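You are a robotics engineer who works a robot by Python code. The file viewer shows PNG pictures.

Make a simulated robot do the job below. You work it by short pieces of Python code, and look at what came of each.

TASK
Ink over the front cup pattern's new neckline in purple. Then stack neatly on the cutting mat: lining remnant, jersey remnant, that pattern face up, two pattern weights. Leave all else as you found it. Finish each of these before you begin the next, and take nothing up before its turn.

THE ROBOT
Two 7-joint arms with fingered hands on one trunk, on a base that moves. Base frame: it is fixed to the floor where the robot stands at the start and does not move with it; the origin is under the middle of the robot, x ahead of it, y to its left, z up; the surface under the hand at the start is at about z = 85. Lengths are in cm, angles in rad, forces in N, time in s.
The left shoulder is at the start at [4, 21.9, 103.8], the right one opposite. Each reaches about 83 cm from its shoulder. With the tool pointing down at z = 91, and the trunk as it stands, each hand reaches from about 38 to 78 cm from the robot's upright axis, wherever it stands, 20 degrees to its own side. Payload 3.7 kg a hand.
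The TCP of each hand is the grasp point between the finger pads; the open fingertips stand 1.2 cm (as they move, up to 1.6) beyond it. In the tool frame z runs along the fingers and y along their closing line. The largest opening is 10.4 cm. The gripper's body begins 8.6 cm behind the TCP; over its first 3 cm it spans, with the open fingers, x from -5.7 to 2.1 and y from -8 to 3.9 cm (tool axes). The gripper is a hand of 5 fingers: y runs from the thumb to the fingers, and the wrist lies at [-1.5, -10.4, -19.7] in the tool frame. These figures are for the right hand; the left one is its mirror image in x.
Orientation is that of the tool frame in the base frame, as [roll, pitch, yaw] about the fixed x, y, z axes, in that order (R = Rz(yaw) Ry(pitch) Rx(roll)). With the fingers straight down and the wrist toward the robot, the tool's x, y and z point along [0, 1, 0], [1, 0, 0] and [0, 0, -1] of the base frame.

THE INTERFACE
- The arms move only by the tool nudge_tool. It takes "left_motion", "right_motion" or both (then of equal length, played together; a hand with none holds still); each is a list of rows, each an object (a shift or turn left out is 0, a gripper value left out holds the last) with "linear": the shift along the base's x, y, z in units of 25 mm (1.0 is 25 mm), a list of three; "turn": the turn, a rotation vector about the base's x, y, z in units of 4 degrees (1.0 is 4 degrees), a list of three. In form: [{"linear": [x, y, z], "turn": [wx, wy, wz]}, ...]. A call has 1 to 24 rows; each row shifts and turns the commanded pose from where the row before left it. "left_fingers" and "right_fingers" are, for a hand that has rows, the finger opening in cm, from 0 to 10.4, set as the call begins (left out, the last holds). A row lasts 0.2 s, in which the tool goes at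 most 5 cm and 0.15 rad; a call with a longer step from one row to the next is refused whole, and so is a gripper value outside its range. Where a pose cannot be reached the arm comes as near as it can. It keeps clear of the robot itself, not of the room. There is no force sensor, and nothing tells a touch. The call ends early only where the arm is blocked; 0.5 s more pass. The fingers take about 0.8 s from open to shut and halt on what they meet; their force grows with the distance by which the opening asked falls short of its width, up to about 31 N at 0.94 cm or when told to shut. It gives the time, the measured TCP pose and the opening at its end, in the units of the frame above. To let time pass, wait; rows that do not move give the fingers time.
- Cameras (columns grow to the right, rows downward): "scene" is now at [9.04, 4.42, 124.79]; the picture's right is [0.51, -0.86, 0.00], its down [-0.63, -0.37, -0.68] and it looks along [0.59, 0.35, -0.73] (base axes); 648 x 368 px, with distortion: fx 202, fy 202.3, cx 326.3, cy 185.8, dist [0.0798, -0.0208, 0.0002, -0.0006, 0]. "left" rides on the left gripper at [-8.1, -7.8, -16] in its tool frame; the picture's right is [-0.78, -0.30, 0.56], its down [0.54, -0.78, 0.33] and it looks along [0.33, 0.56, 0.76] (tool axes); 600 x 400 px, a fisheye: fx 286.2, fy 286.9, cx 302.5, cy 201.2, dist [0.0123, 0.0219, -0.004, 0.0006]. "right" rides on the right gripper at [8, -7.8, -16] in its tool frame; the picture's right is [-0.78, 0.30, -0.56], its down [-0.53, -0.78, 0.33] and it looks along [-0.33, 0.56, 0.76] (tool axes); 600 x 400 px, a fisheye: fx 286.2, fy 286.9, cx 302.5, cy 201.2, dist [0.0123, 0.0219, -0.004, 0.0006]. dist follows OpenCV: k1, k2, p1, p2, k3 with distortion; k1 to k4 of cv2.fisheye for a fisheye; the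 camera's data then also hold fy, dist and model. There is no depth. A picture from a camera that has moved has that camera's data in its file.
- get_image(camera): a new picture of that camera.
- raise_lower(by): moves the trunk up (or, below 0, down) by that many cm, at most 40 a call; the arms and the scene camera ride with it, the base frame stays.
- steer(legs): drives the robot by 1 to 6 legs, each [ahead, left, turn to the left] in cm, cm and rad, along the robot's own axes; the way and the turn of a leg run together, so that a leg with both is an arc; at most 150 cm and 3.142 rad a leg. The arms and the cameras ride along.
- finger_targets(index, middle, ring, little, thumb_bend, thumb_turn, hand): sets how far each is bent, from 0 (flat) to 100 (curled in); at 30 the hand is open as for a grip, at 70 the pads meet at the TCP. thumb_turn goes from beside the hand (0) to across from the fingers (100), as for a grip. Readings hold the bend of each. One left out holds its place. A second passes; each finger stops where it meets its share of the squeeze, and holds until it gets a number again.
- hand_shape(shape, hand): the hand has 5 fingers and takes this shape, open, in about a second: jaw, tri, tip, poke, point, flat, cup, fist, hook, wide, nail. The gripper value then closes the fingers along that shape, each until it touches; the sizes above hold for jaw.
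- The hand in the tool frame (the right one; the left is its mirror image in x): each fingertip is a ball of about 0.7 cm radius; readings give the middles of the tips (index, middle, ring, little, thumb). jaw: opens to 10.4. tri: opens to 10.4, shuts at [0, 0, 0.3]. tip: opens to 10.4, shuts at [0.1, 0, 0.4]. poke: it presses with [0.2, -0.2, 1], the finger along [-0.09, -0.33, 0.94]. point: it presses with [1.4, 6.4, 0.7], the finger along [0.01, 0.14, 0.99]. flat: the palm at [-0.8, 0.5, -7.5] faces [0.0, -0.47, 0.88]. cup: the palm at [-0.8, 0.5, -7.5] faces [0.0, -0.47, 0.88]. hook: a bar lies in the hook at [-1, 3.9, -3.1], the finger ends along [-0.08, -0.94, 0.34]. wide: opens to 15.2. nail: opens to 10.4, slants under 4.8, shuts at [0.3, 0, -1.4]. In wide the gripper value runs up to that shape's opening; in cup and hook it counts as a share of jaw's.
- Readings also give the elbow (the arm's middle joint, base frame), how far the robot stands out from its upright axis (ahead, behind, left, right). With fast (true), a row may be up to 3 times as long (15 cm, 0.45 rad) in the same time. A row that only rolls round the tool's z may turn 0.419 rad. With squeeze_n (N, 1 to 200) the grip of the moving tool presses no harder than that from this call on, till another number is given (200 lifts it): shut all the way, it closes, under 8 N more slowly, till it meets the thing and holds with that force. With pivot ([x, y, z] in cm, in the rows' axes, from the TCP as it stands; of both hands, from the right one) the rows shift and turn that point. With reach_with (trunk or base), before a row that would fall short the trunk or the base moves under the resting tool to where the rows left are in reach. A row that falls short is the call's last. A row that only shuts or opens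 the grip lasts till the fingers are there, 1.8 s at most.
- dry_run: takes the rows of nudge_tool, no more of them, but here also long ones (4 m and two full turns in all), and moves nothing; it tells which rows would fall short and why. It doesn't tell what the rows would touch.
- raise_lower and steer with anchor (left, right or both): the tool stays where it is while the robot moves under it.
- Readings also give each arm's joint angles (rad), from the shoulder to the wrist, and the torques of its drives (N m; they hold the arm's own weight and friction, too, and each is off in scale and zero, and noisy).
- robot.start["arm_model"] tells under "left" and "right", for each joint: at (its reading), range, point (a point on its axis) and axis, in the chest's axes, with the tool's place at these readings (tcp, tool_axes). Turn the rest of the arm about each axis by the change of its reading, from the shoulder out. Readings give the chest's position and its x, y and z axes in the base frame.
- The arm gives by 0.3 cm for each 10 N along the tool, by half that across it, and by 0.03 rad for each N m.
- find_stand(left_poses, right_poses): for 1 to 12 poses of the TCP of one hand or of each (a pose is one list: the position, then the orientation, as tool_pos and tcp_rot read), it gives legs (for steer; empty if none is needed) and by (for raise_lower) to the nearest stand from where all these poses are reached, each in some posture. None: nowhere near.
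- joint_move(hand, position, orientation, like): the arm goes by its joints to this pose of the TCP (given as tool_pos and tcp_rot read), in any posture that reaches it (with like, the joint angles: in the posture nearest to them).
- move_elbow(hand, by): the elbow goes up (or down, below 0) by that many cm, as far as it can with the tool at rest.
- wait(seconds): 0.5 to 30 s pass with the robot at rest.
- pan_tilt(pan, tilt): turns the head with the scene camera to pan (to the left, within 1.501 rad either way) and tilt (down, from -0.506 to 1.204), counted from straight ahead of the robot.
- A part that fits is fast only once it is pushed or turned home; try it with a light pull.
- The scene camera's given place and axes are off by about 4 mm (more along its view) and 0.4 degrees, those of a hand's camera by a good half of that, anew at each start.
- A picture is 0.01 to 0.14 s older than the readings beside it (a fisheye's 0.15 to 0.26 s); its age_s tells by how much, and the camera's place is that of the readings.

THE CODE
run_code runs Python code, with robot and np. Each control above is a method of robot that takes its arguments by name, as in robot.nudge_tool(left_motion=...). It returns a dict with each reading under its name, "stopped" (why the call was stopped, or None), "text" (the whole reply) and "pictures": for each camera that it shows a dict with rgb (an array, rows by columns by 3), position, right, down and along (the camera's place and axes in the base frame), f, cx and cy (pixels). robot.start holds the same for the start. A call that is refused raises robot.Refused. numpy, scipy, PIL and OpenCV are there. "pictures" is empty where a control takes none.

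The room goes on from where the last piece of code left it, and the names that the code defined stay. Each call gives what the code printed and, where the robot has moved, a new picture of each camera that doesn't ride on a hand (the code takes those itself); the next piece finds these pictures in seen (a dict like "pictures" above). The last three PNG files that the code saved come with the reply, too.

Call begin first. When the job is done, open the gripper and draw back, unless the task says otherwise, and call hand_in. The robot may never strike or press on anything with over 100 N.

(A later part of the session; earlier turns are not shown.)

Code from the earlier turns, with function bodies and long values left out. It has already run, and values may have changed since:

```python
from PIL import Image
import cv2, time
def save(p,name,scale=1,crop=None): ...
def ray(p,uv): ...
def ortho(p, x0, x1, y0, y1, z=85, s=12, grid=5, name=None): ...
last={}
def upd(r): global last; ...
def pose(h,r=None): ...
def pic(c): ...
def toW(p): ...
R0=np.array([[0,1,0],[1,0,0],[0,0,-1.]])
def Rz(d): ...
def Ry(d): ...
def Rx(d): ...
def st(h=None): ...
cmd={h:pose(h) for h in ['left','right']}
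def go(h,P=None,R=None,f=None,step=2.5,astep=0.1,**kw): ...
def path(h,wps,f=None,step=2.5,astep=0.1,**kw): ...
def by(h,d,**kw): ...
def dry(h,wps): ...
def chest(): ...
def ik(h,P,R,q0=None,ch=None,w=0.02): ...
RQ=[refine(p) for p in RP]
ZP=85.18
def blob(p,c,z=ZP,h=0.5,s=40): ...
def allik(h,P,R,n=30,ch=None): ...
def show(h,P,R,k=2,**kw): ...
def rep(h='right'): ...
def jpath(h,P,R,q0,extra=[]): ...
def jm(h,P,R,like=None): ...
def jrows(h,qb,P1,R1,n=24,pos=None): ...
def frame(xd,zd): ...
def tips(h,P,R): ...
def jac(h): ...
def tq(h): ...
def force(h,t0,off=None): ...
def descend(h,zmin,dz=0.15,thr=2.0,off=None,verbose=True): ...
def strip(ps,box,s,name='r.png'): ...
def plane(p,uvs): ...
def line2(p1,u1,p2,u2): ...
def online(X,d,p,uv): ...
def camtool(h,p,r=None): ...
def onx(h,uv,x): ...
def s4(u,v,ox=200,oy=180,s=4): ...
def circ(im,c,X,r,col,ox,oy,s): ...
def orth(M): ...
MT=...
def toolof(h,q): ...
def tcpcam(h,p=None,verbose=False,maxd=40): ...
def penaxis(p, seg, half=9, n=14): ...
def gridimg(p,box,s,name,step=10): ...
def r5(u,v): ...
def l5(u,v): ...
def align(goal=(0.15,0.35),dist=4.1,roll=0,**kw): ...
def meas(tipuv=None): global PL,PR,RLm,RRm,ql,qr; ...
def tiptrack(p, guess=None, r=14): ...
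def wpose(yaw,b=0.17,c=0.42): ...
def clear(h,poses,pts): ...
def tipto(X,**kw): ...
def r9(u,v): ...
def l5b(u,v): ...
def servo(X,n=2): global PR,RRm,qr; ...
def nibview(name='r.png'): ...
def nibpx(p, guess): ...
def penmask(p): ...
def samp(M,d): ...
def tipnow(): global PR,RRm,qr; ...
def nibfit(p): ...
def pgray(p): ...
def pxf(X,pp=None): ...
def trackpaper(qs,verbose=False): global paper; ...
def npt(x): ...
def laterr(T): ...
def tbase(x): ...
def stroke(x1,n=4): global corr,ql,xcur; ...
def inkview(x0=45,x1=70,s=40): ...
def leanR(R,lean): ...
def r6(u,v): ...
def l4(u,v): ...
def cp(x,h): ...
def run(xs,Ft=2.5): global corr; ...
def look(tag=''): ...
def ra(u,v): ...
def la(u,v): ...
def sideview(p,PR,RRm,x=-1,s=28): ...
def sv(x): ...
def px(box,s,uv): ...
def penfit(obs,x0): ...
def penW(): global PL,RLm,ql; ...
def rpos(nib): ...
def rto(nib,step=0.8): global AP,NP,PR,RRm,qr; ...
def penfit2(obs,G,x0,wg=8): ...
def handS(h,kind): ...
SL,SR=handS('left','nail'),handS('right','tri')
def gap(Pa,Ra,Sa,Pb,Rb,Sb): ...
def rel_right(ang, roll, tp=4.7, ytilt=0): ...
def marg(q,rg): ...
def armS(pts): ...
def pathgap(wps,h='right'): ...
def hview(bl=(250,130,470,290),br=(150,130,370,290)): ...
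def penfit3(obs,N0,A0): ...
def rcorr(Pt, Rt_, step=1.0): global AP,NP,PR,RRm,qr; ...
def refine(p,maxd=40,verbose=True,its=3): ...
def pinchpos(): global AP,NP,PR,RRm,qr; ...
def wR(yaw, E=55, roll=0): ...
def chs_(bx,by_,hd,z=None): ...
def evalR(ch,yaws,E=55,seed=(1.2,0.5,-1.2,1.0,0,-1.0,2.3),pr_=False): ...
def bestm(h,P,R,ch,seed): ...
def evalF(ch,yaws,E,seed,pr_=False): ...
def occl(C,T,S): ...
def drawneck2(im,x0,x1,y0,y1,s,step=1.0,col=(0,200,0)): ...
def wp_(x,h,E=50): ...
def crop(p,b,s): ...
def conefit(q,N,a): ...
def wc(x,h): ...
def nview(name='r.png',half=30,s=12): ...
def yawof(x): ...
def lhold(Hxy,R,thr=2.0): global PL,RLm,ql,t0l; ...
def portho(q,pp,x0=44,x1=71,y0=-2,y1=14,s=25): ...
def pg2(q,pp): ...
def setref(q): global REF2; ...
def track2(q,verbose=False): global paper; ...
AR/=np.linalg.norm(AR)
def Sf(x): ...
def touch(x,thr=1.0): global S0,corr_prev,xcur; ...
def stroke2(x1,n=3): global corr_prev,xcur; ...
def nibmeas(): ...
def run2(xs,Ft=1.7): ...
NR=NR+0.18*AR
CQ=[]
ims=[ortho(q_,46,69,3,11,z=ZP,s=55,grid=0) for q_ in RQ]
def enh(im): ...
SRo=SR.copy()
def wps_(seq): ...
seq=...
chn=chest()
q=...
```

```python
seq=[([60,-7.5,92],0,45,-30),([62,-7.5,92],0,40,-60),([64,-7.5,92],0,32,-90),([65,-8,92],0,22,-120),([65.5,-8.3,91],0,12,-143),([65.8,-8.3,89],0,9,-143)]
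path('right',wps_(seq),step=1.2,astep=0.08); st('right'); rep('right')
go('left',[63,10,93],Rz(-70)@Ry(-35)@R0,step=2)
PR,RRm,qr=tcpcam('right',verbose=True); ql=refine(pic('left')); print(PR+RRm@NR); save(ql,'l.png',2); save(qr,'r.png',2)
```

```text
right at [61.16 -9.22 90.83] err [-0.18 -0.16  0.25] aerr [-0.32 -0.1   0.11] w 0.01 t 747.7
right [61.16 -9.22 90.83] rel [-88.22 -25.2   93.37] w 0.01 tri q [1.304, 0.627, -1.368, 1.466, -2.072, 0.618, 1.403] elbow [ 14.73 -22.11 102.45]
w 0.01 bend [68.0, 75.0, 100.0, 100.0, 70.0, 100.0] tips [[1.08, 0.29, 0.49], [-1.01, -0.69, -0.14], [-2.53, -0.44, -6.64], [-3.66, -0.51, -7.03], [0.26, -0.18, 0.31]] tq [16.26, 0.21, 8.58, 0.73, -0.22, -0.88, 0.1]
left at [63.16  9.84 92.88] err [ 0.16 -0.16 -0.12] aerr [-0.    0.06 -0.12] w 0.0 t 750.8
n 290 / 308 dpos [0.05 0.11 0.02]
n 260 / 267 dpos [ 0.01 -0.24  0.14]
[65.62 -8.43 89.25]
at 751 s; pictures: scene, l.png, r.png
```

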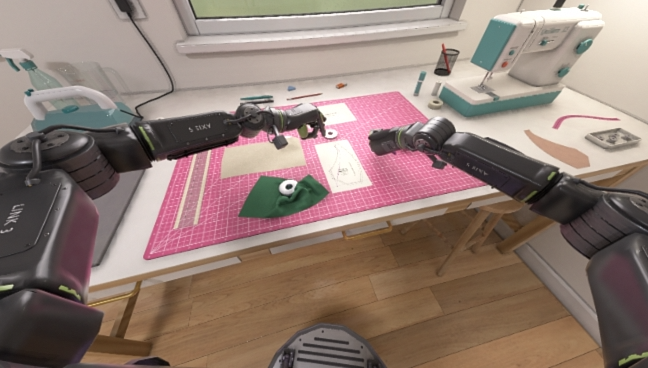

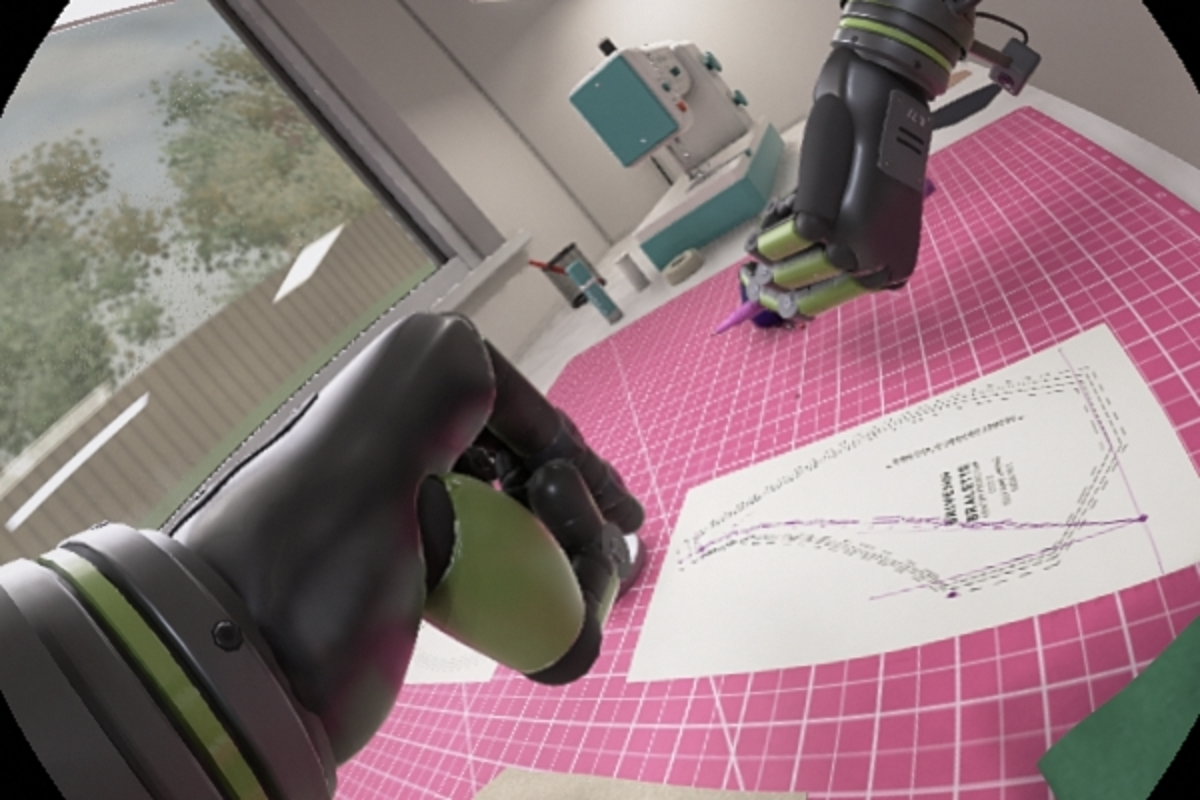

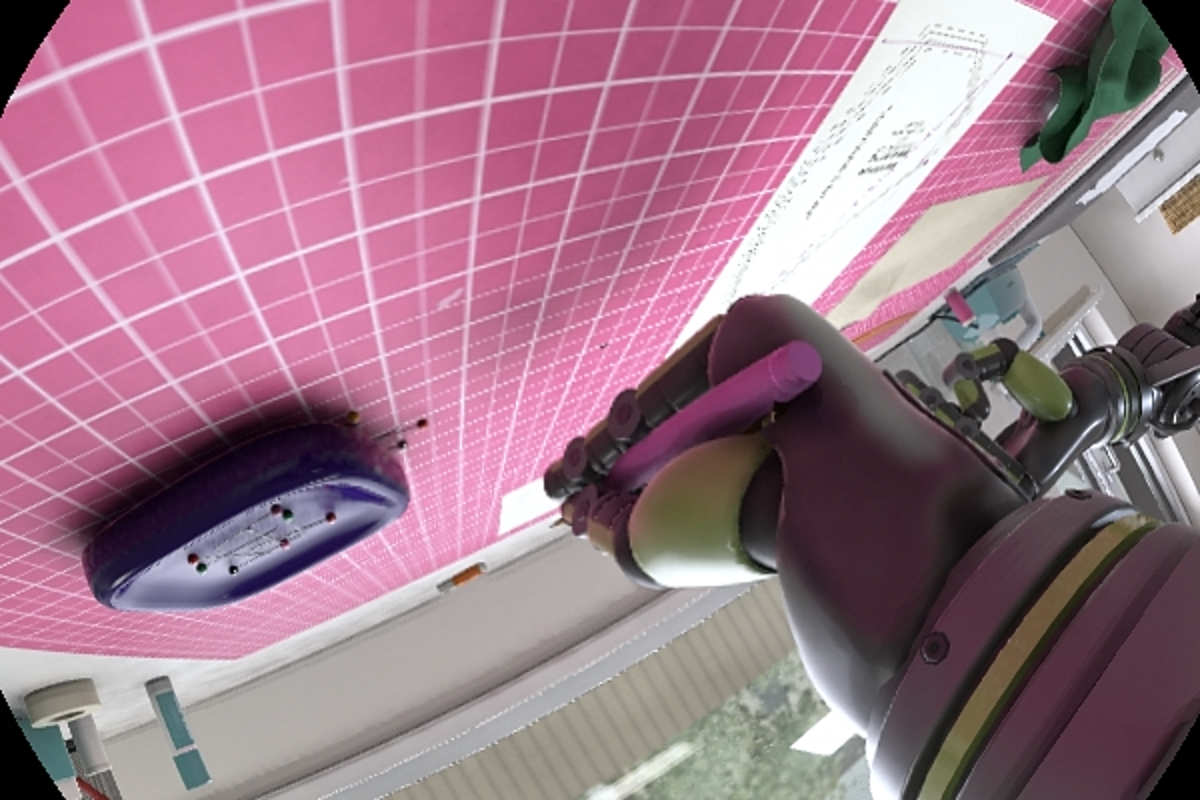

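```python
by('right',[0,1.0,-1.0],verbose=False); descend('right',88.75,dz=0.2,thr=2.0)
PR,RRm,qr=tcpcam('right'); print(PR+RRm@NR,tips('right',PR,RRm)[0]); ims=[pic('right')]
for f in (1.5,2.5,3.5):
    by('right',[0,0,0],f=f,verbose=False); ims.append(pic('right')); print(last['right_grip_width'],last['right_fingertips'][:2])
strip(ims,(220,110,440,320),2,'r.png'); save(pic('left'),'l.png',4,(300,50,520,230))
```

```text
cmd z 89.18 read 89.40 F [-1.48 -0.27  0.63]
cmd z 88.98 read 89.18 F [-3.07 -0.56  1.38]
cmd z 88.78 read 88.89 F [-2.38 -0.37  0.91]
cmd z 88.75 read 88.96 F [-1.93 -0.48  0.83]
[65.73 -7.33 87.41] [61.41 -8.63 87.91]
2.14 [[0.92, 2.02, 0.46], [-0.85, 1.8, 0.38]]
2.67 [[0.95, 2.23, 0.4], [-1.0, 1.99, 0.39]]
3.65 [[0.93, 2.63, 0.4], [-0.88, 2.52, 0.36]]
at 758 s; pictures: scene, r.png, l.png
```

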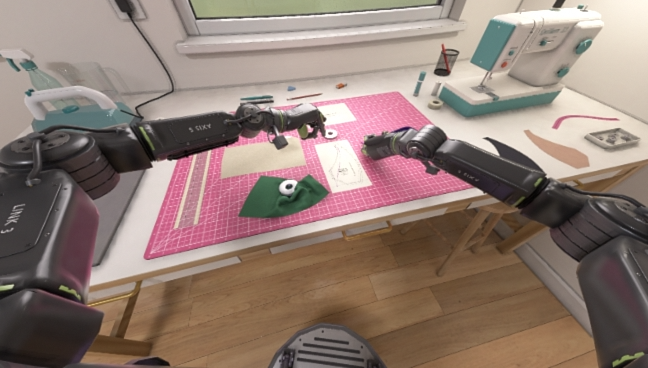

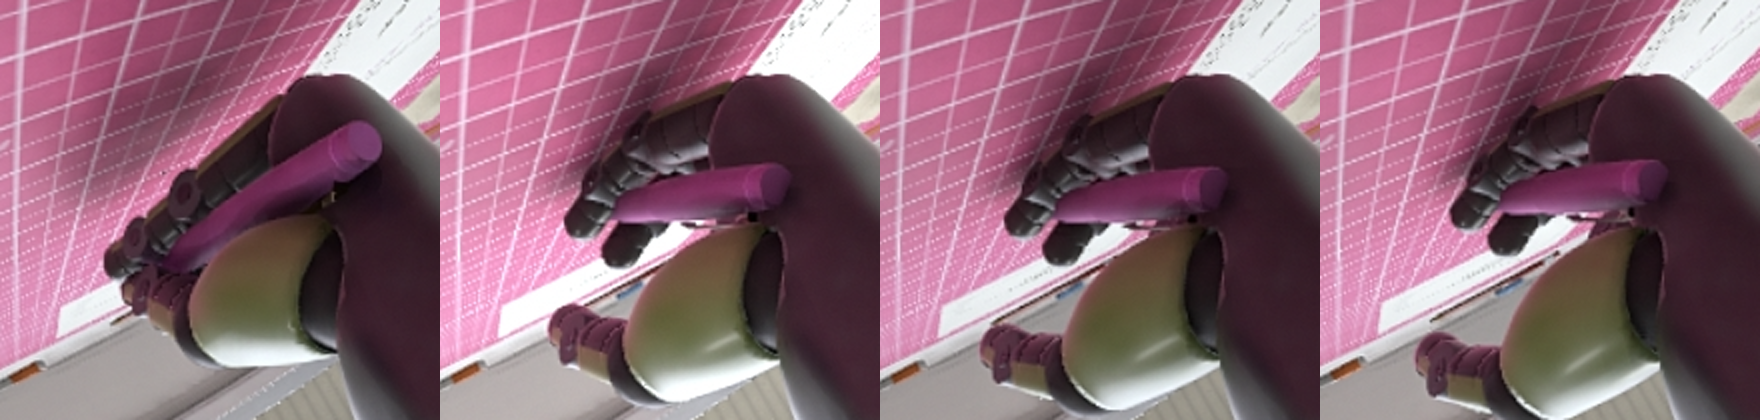

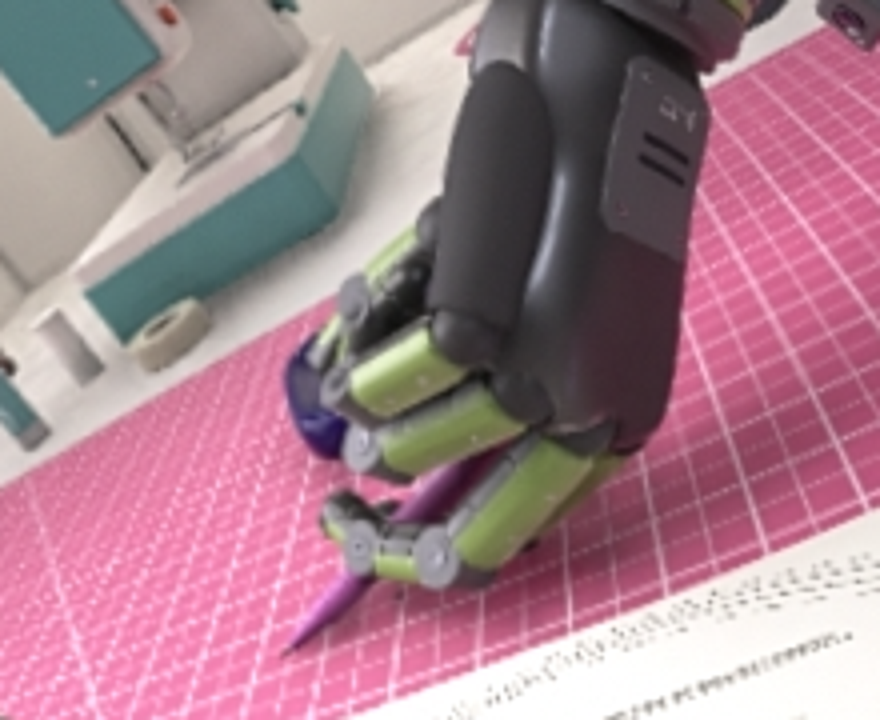

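```python
rep('right'); ims=[]; ls=[]
for m in (66,76):
    upd(robot.finger_targets(middle=m,hand='right')); rep('right'); ims.append(pic('right')); ls.append(pic('left'))
strip(ims,(200,90,440,320),3,'r.png'); strip(ls,(320,70,520,250),4,'l.png')
```

```text
w 3.65 bend [56.0, 57.0, 95.0, 96.0, 57.0, 100.0] tips [[0.93, 2.63, 0.4], [-0.88, 2.52, 0.36], [-2.48, -0.73, -5.53], [-3.57, -0.83, -6.16], [0.16, -2.61, 0.34]] tq [13.48, -0.35, 7.34, 1.19, 0.14, -0.68, 0.1]
w 3.7 bend [55.0, 58.0, 95.0, 96.0, 58.0, 100.0] tips [[0.71, 2.58, 0.35], [-1.06, 2.33, 0.32], [-2.48, -0.73, -5.53], [-3.57, -0.83, -6.16], [0.11, -2.51, 0.23]] tq [16.4, 0.1, 8.55, 0.69, -0.18, -0.9, 0.06]
w 3.56 bend [57.0, 57.0, 95.0, 96.0, 58.0, 100.0] tips [[0.83, 2.5, 0.41], [-1.24, 2.38, 0.39], [-2.48, -0.73, -5.53], [-3.57, -0.83, -6.16], [0.11, -2.51, 0.23]] tq [16.15, 0.38, 8.75, 0.72, -0.22, -0.97, 0.07]
at 760 s; pictures: scene, r.png, l.png
```

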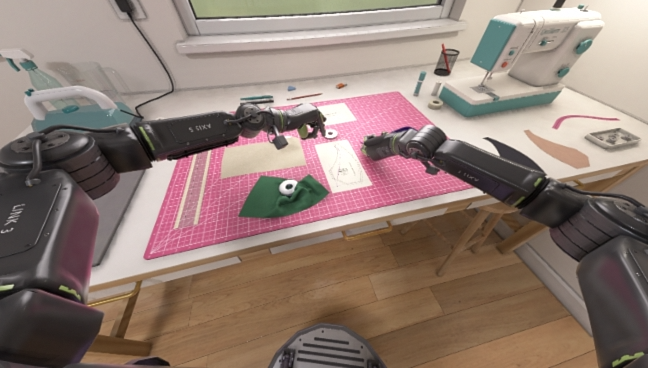

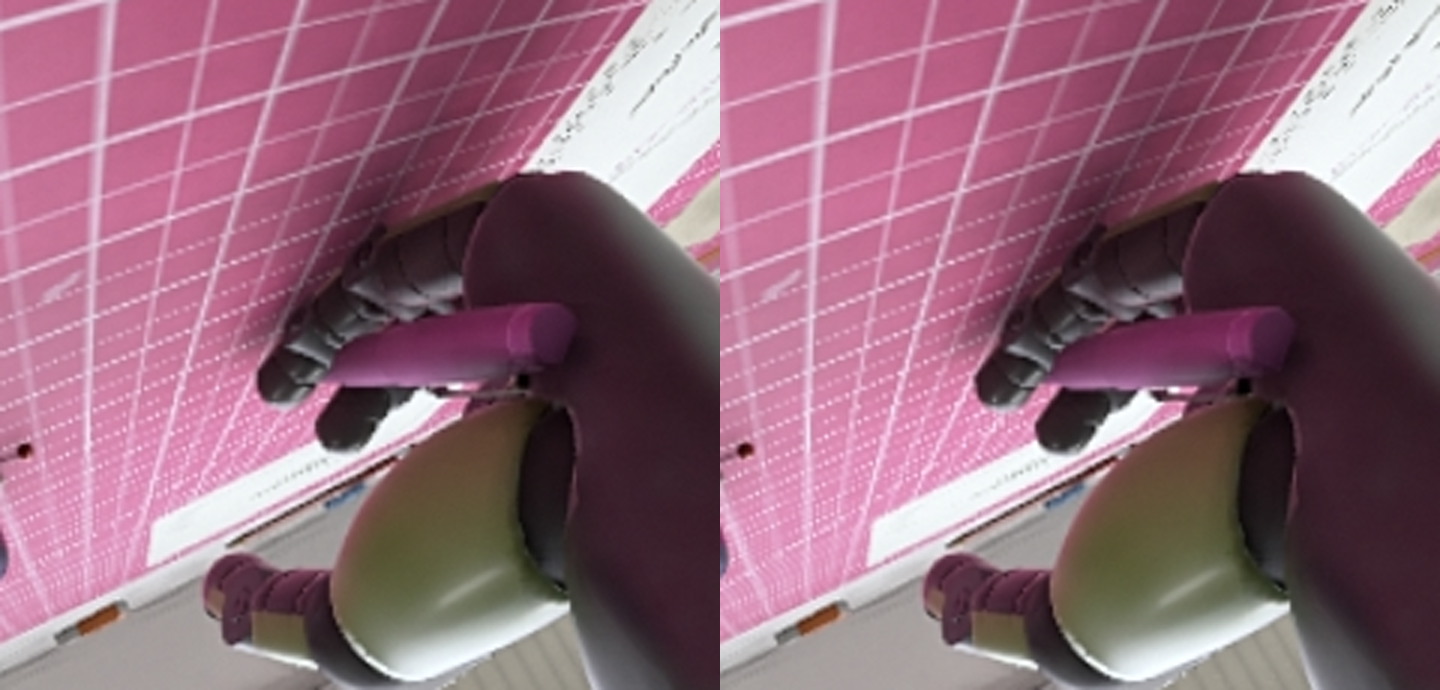

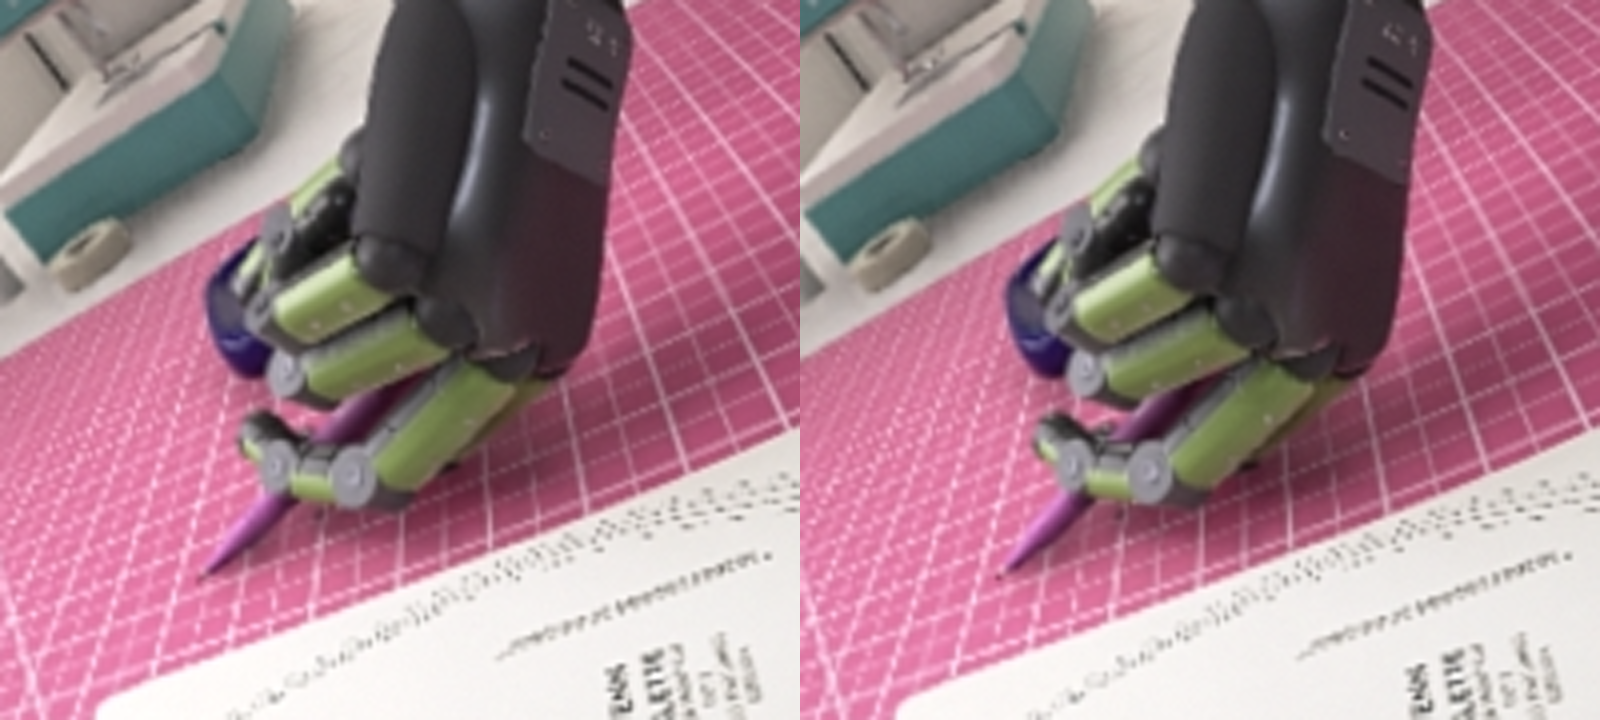

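```python
by('right',[0,0,0.4],squeeze_n=200,verbose=False); ims=[]; ls=[]
for m in (68,80):
    upd(robot.finger_targets(middle=m,hand='right')); rep('right'); ims.append(pic('right')); ls.append(pic('left'))
strip(ims,(200,90,440,320),3,'r.png'); strip(ls,(320,70,520,250),4,'l.png')
```

```text
w 3.36 bend [58.0, 59.0, 95.0, 96.0, 58.0, 100.0] tips [[0.78, 2.28, 0.42], [-1.25, 1.94, 0.79], [-2.48, -0.73, -5.53], [-3.57, -0.83, -6.16], [0.11, -2.51, 0.23]] tq [16.16, 0.18, 8.67, 0.68, -0.23, -0.95, 0.05]
w 2.94 bend [62.0, 66.0, 95.0, 96.0, 58.0, 100.0] tips [[0.75, 1.87, 0.28], [-1.12, 0.98, 0.62], [-2.48, -0.73, -5.53], [-3.57, -0.83, -6.16], [0.11, -2.51, 0.23]] tq [16.18, 0.3, 8.62, 0.63, -0.23, -0.96, 0.07]
at 763 s; pictures: scene, r.png, l.png
```

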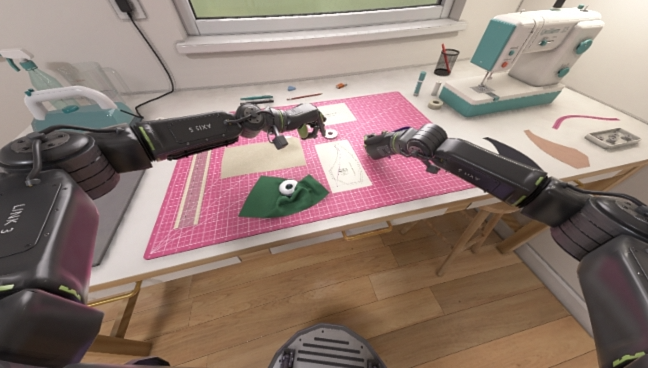

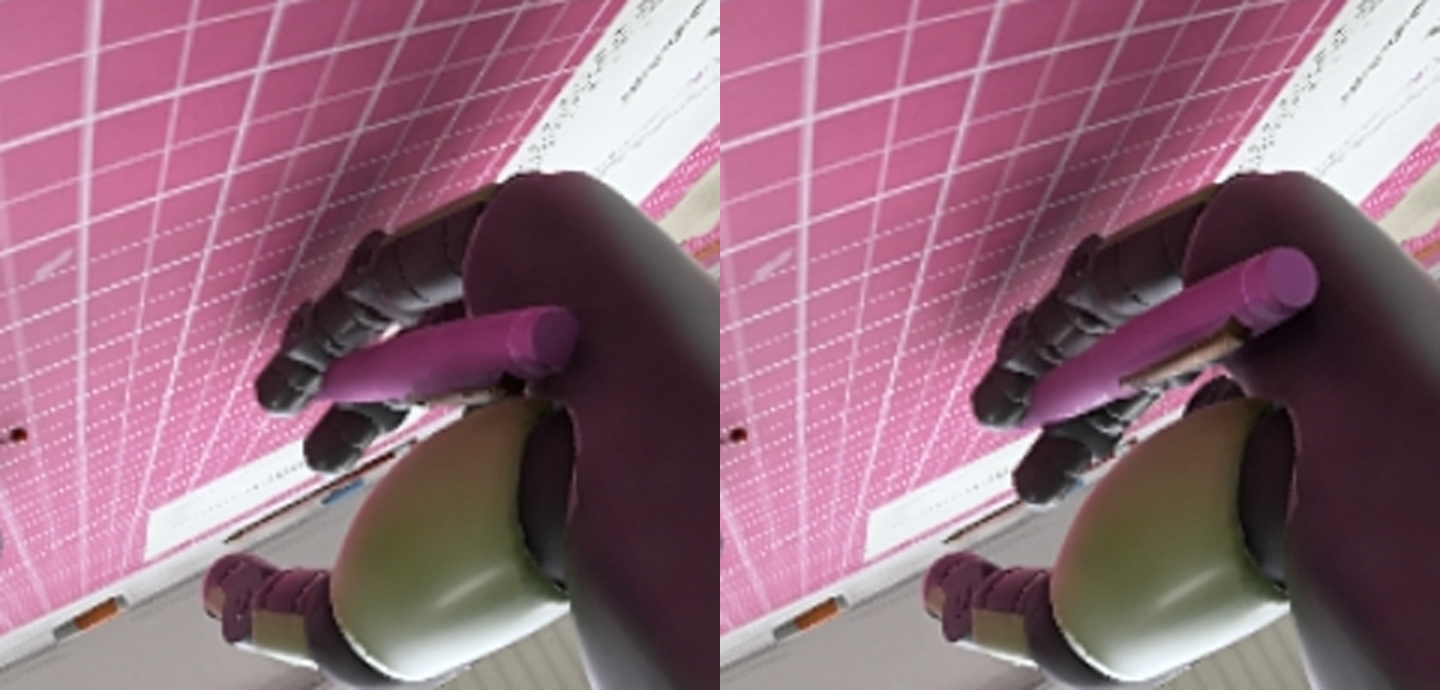

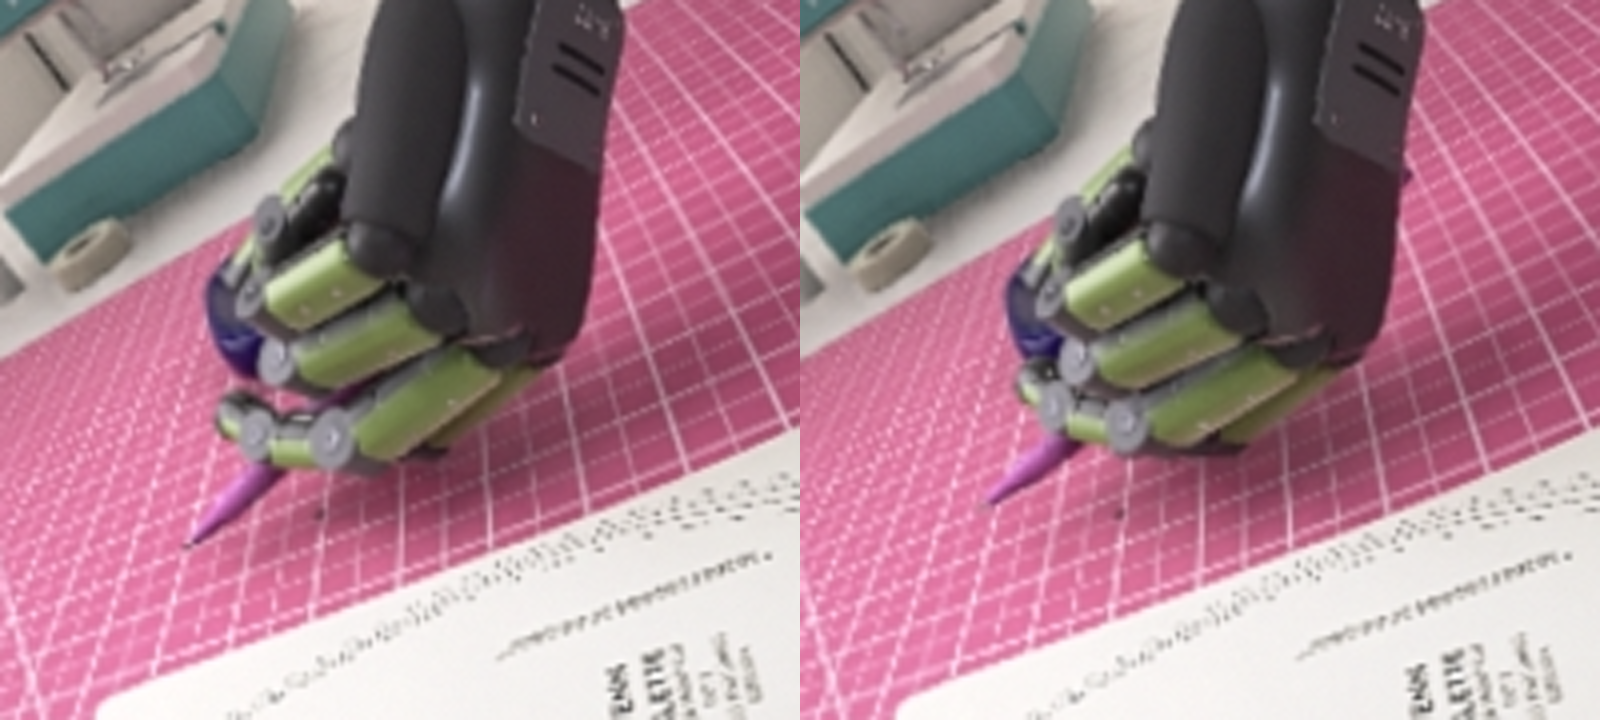

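```python
ims=[]; ls=[]
for i_,m in ((55,80),(52,85)):
    upd(robot.finger_targets(index=i_,middle=m,hand='right')); rep('right'); ims.append(pic('right')); ls.append(pic('left'))
    if last['right_bend'][1]>76: break
strip(ims,(160,30,440,320),2.6,'r.png'); strip(ls,(320,70,520,250),4,'l.png')
```

```text
w 3.96 bend [55.0, 73.0, 95.0, 96.0, 58.0, 100.0] tips [[0.83, 2.94, 0.17], [-1.02, -0.15, -0.14], [-2.48, -0.73, -5.53], [-3.57, -0.83, -6.16], [0.11, -2.51, 0.23]] tq [16.07, 0.29, 8.73, 0.81, -0.27, -0.96, 0.06]
w 4.08 bend [52.0, 82.0, 95.0, 96.0, 58.0, 100.0] tips [[0.57, 3.02, 0.35], [-1.01, -1.28, -1.96], [-2.48, -0.73, -5.53], [-3.57, -0.83, -6.16], [0.11, -2.51, 0.23]] tq [16.01, 0.23, 8.73, 0.74, -0.25, -0.97, 0.07]
at 765 s; pictures: scene, r.png, l.png
```

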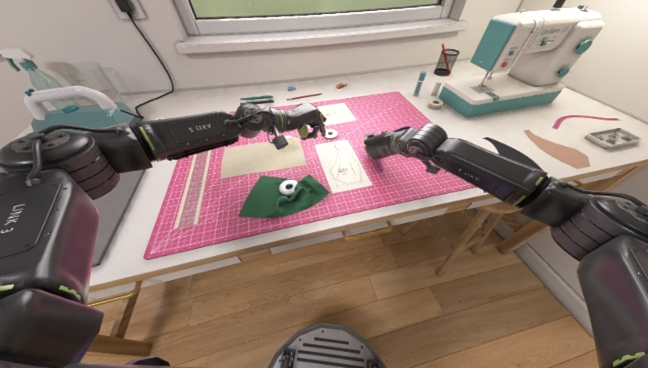

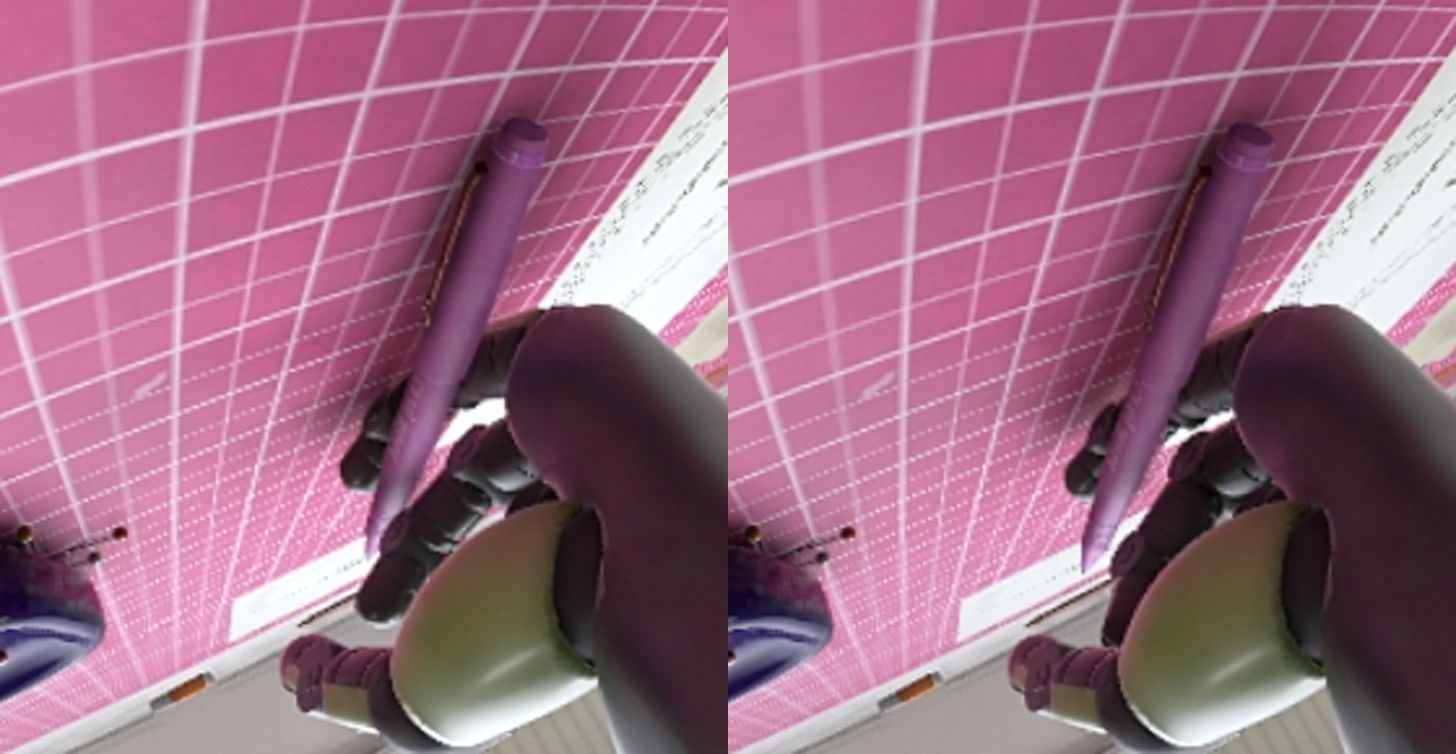

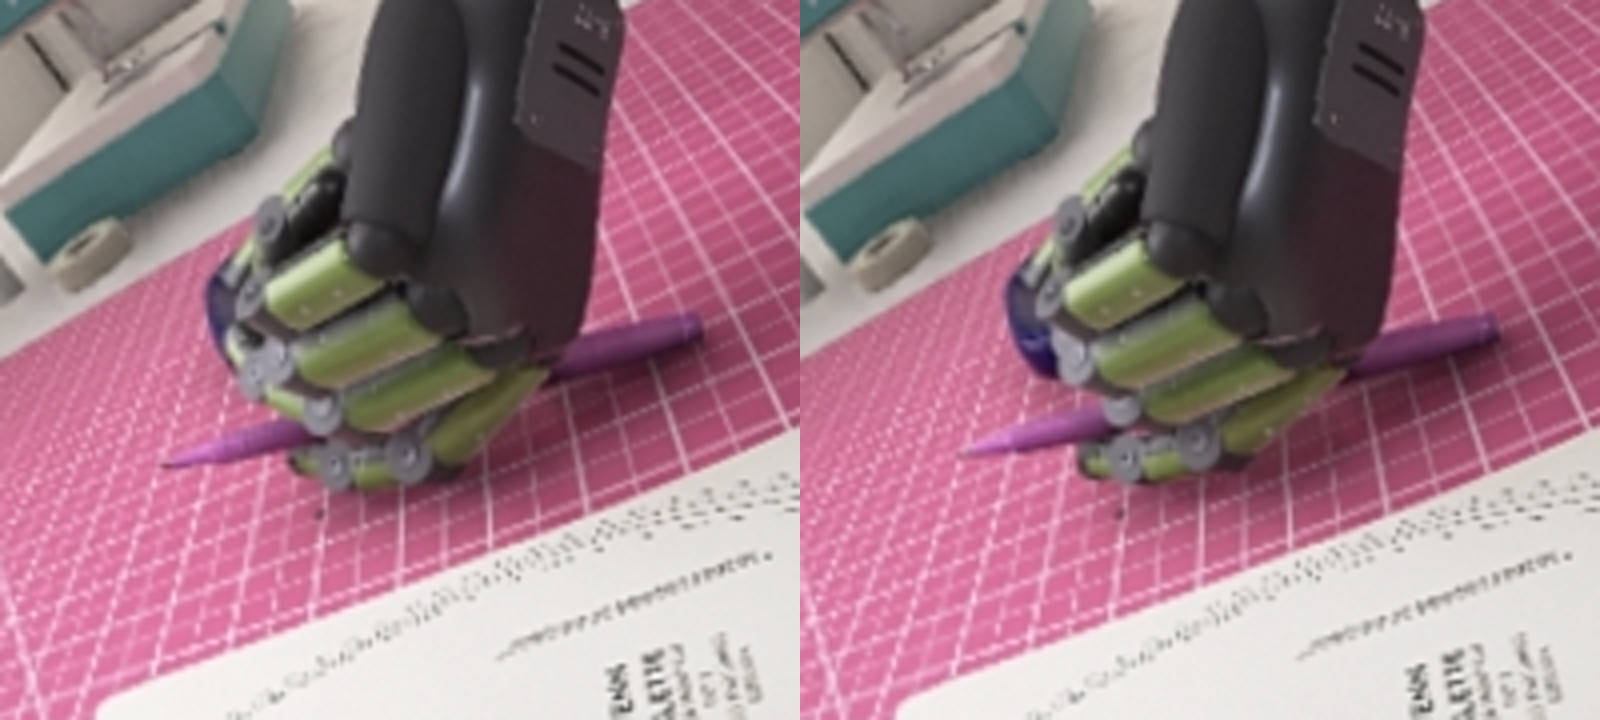

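```python
ims=[]; ls=[]
by('right',[0,-1.0,0.4],verbose=False)
for i_ in (42,32):
    upd(robot.finger_targets(index=i_,hand='right')); PR,RRm=pose('right'); print(last['right_bend'],tips('right',PR,RRm)[0]); ims.append(pic('right')); ls.append(pic('left'))
strip(ims,(160,30,440,320),2.6,'r.png'); strip(ls,(320,70,520,250),4,'l.png')
```

```text
[42.0, 85.0, 95.0, 96.0, 57.0, 100.0] [61.8  -6.66 86.43]
[33.0, 85.0, 95.0, 96.0, 49.0, 100.0] [61.97 -5.85 86.09]
at 768 s; pictures: scene, r.png, l.png
```

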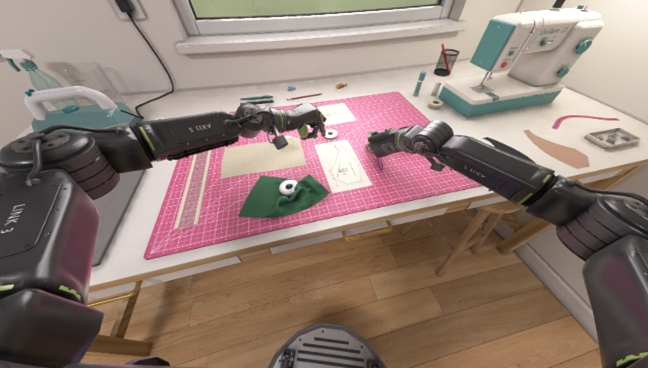

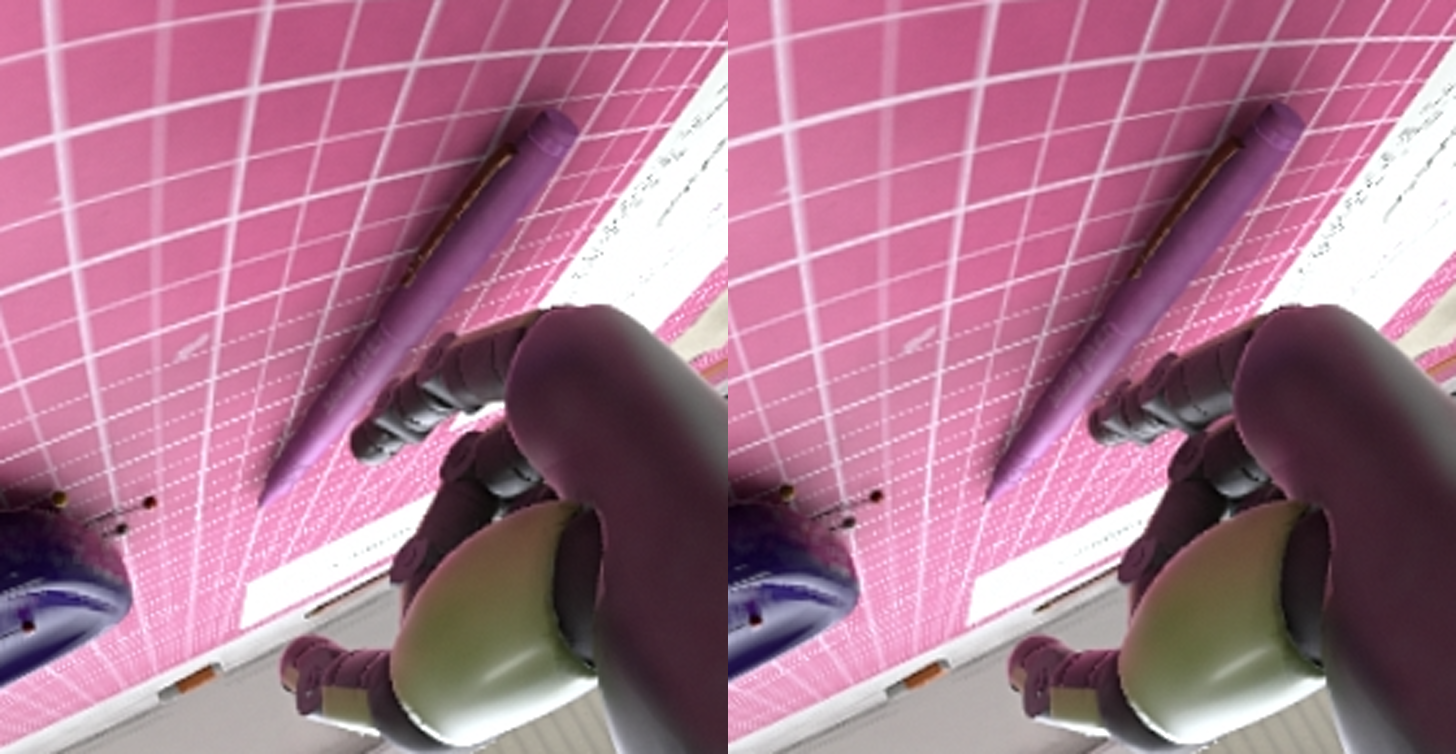

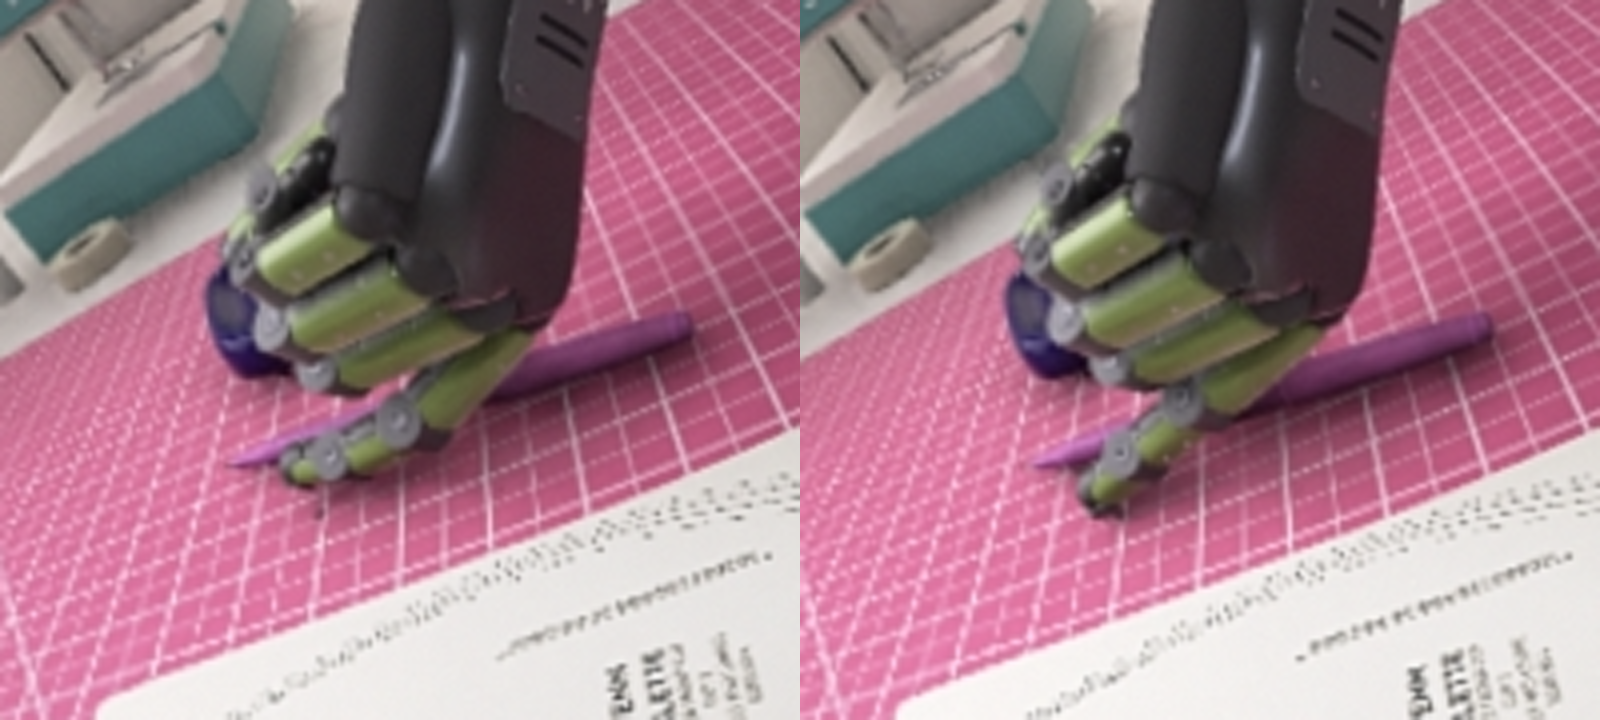

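```python
by('right',[0,0.3,1.5],verbose=False); by('right',[-3,0,9],step=2)
go('right',[56,-18,104],None,step=2.5)
go('left',[62,0,98],Rz(-70)@Ry(-10)@R0,step=2.5)
ql=refine(pic('left')); ortho(ql,44,72,-18,4,z=85.6,s=36,grid=2,name='o1.png');
```

```text
right at [58.07 -9.14 99.89] err [-0.27 -0.38 -0.16] aerr [-0.33  0.13 -0.2 ] w 7.15 t 770.6
right at [ 55.91 -18.33 104.27] err [-0.09 -0.33  0.27] aerr [-0.29  0.07 -0.07] w 7.15 t 772.6
left at [62.06 -0.22 97.8 ] err [ 0.06 -0.22 -0.2 ] aerr [ 0.32  0.12 -0.18] w 0.0 t 774.7
n 366 / 385 dpos [ 0.   -0.32  0.16]
at 775 s; pictures: scene, o1.png
```

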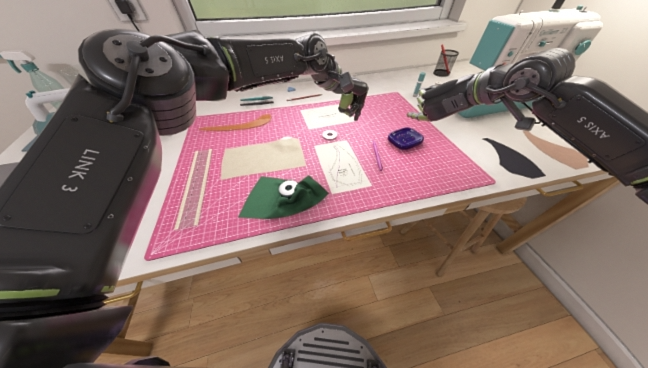

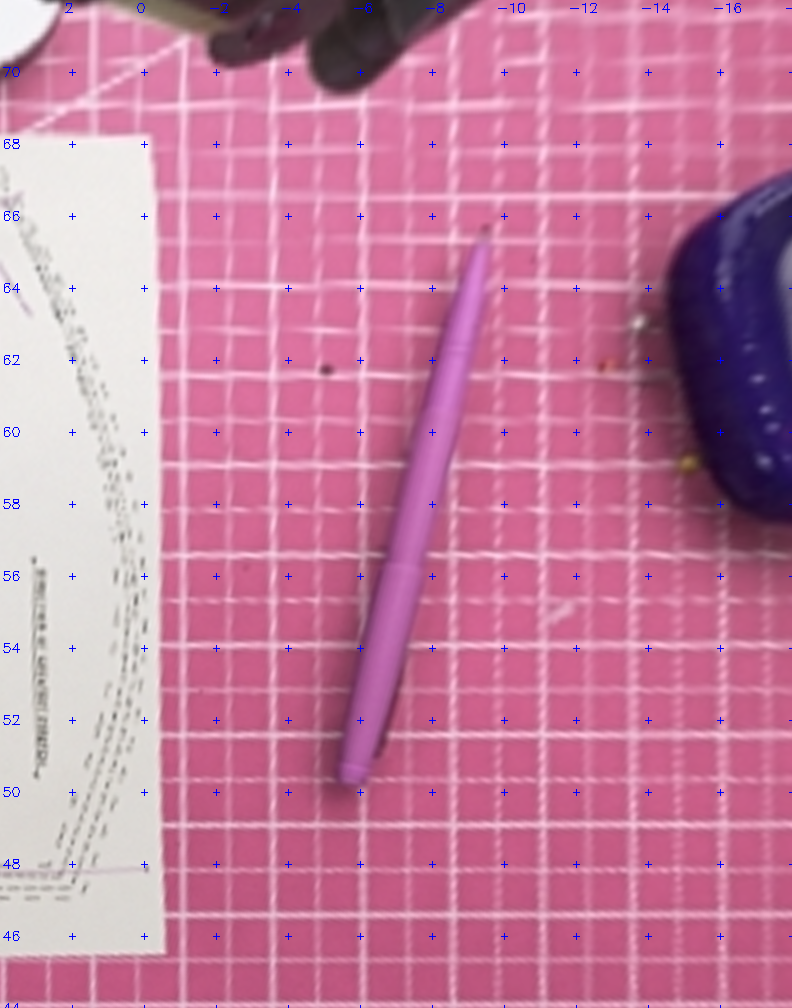

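```python
Image.fromarray(np.hstack([ortho(q_,56,68,-10,0,z=85.15,s=30,grid=2) for q_ in (RQ[0],RQ[5],ql)])).save('a.png')
SV=[]
def lookat(h,T,dist,azim,elev,uv=(440,170),roll=0,ch=None):
    # pose so that T appears at pixel uv of the hand camera, seen from azimuth/elevation
    pc=ql if h=='left' else qr; Rc=np.array([pc['right'],pc['down'],pc['along']]).T; dt=MT[h][1]@(Rc.T@ray(pc,np.array([uv],float))[0])
    d=-np.array([np.cos(np.radians(elev))*np.cos(np.radians(azim)),np.cos(np.radians(elev))*np.sin(np.radians(azim)),np.sin(np.radians(elev))])
    R=frame(d,cmd[h][1][:,2])@Rx(roll)@frame(dt,[0,0,1]).T; return np.array(T,float)-dist*d-R@MT[h][0],R
for P in ([74,22,101],[58,18,99]):
    R=Rz(-80)@Ry(10)@R0; print(ik('left',np.array(P,float),R,w=0.003)[:2])
go('left',[60,16,99],Rz(-80)@Ry(0)@R0,step=2.5); SV.append(refine(pic('left')))
go('left',[58,24,99],Rz(-80)@Ry(10)@R0,step=2.5); SV.append(refine(pic('left')))
go('left',[70,28,101],Rz(-65)@Ry(10)@R0,step=2.5); SV.append(refine(pic('left')))
save(SV[1],'l.png',2); save(SV[2],'l2.png',2)
```

```text
(array([ 1.8 ,  0.18, -2.02,  0.13, -0.72,  1.41,  2.05]), np.float64(3.087674955792269))
(array([ 2.13,  0.48, -2.21,  1.27, -0.74,  1.  ,  2.58]), np.float64(2.950421739071376e-05))
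left at [60.   15.84 99.04] err [-0.   -0.16  0.04] aerr [-0.06  0.16  0.14] w 0.0 t 776.7
n 206 / 209 dpos [ 0.02 -0.08 -0.11]
left at [58.03 24.05 98.98] err [ 0.03  0.05 -0.02] aerr [-0.22 -0.04  0.08] w 0.0 t 777.9
n 233 / 236 dpos [ 0.09 -0.12 -0.14]
left at [ 70.15  27.91 100.79] err [ 0.15 -0.09 -0.21] aerr [-0.18 -0.02 -0.13] w 0.0 t 779.6
n 234 / 264 dpos [ 0.02 -0.06 -0.23]
at 780 s; pictures: scene, a.png, l.png, l2.png
```

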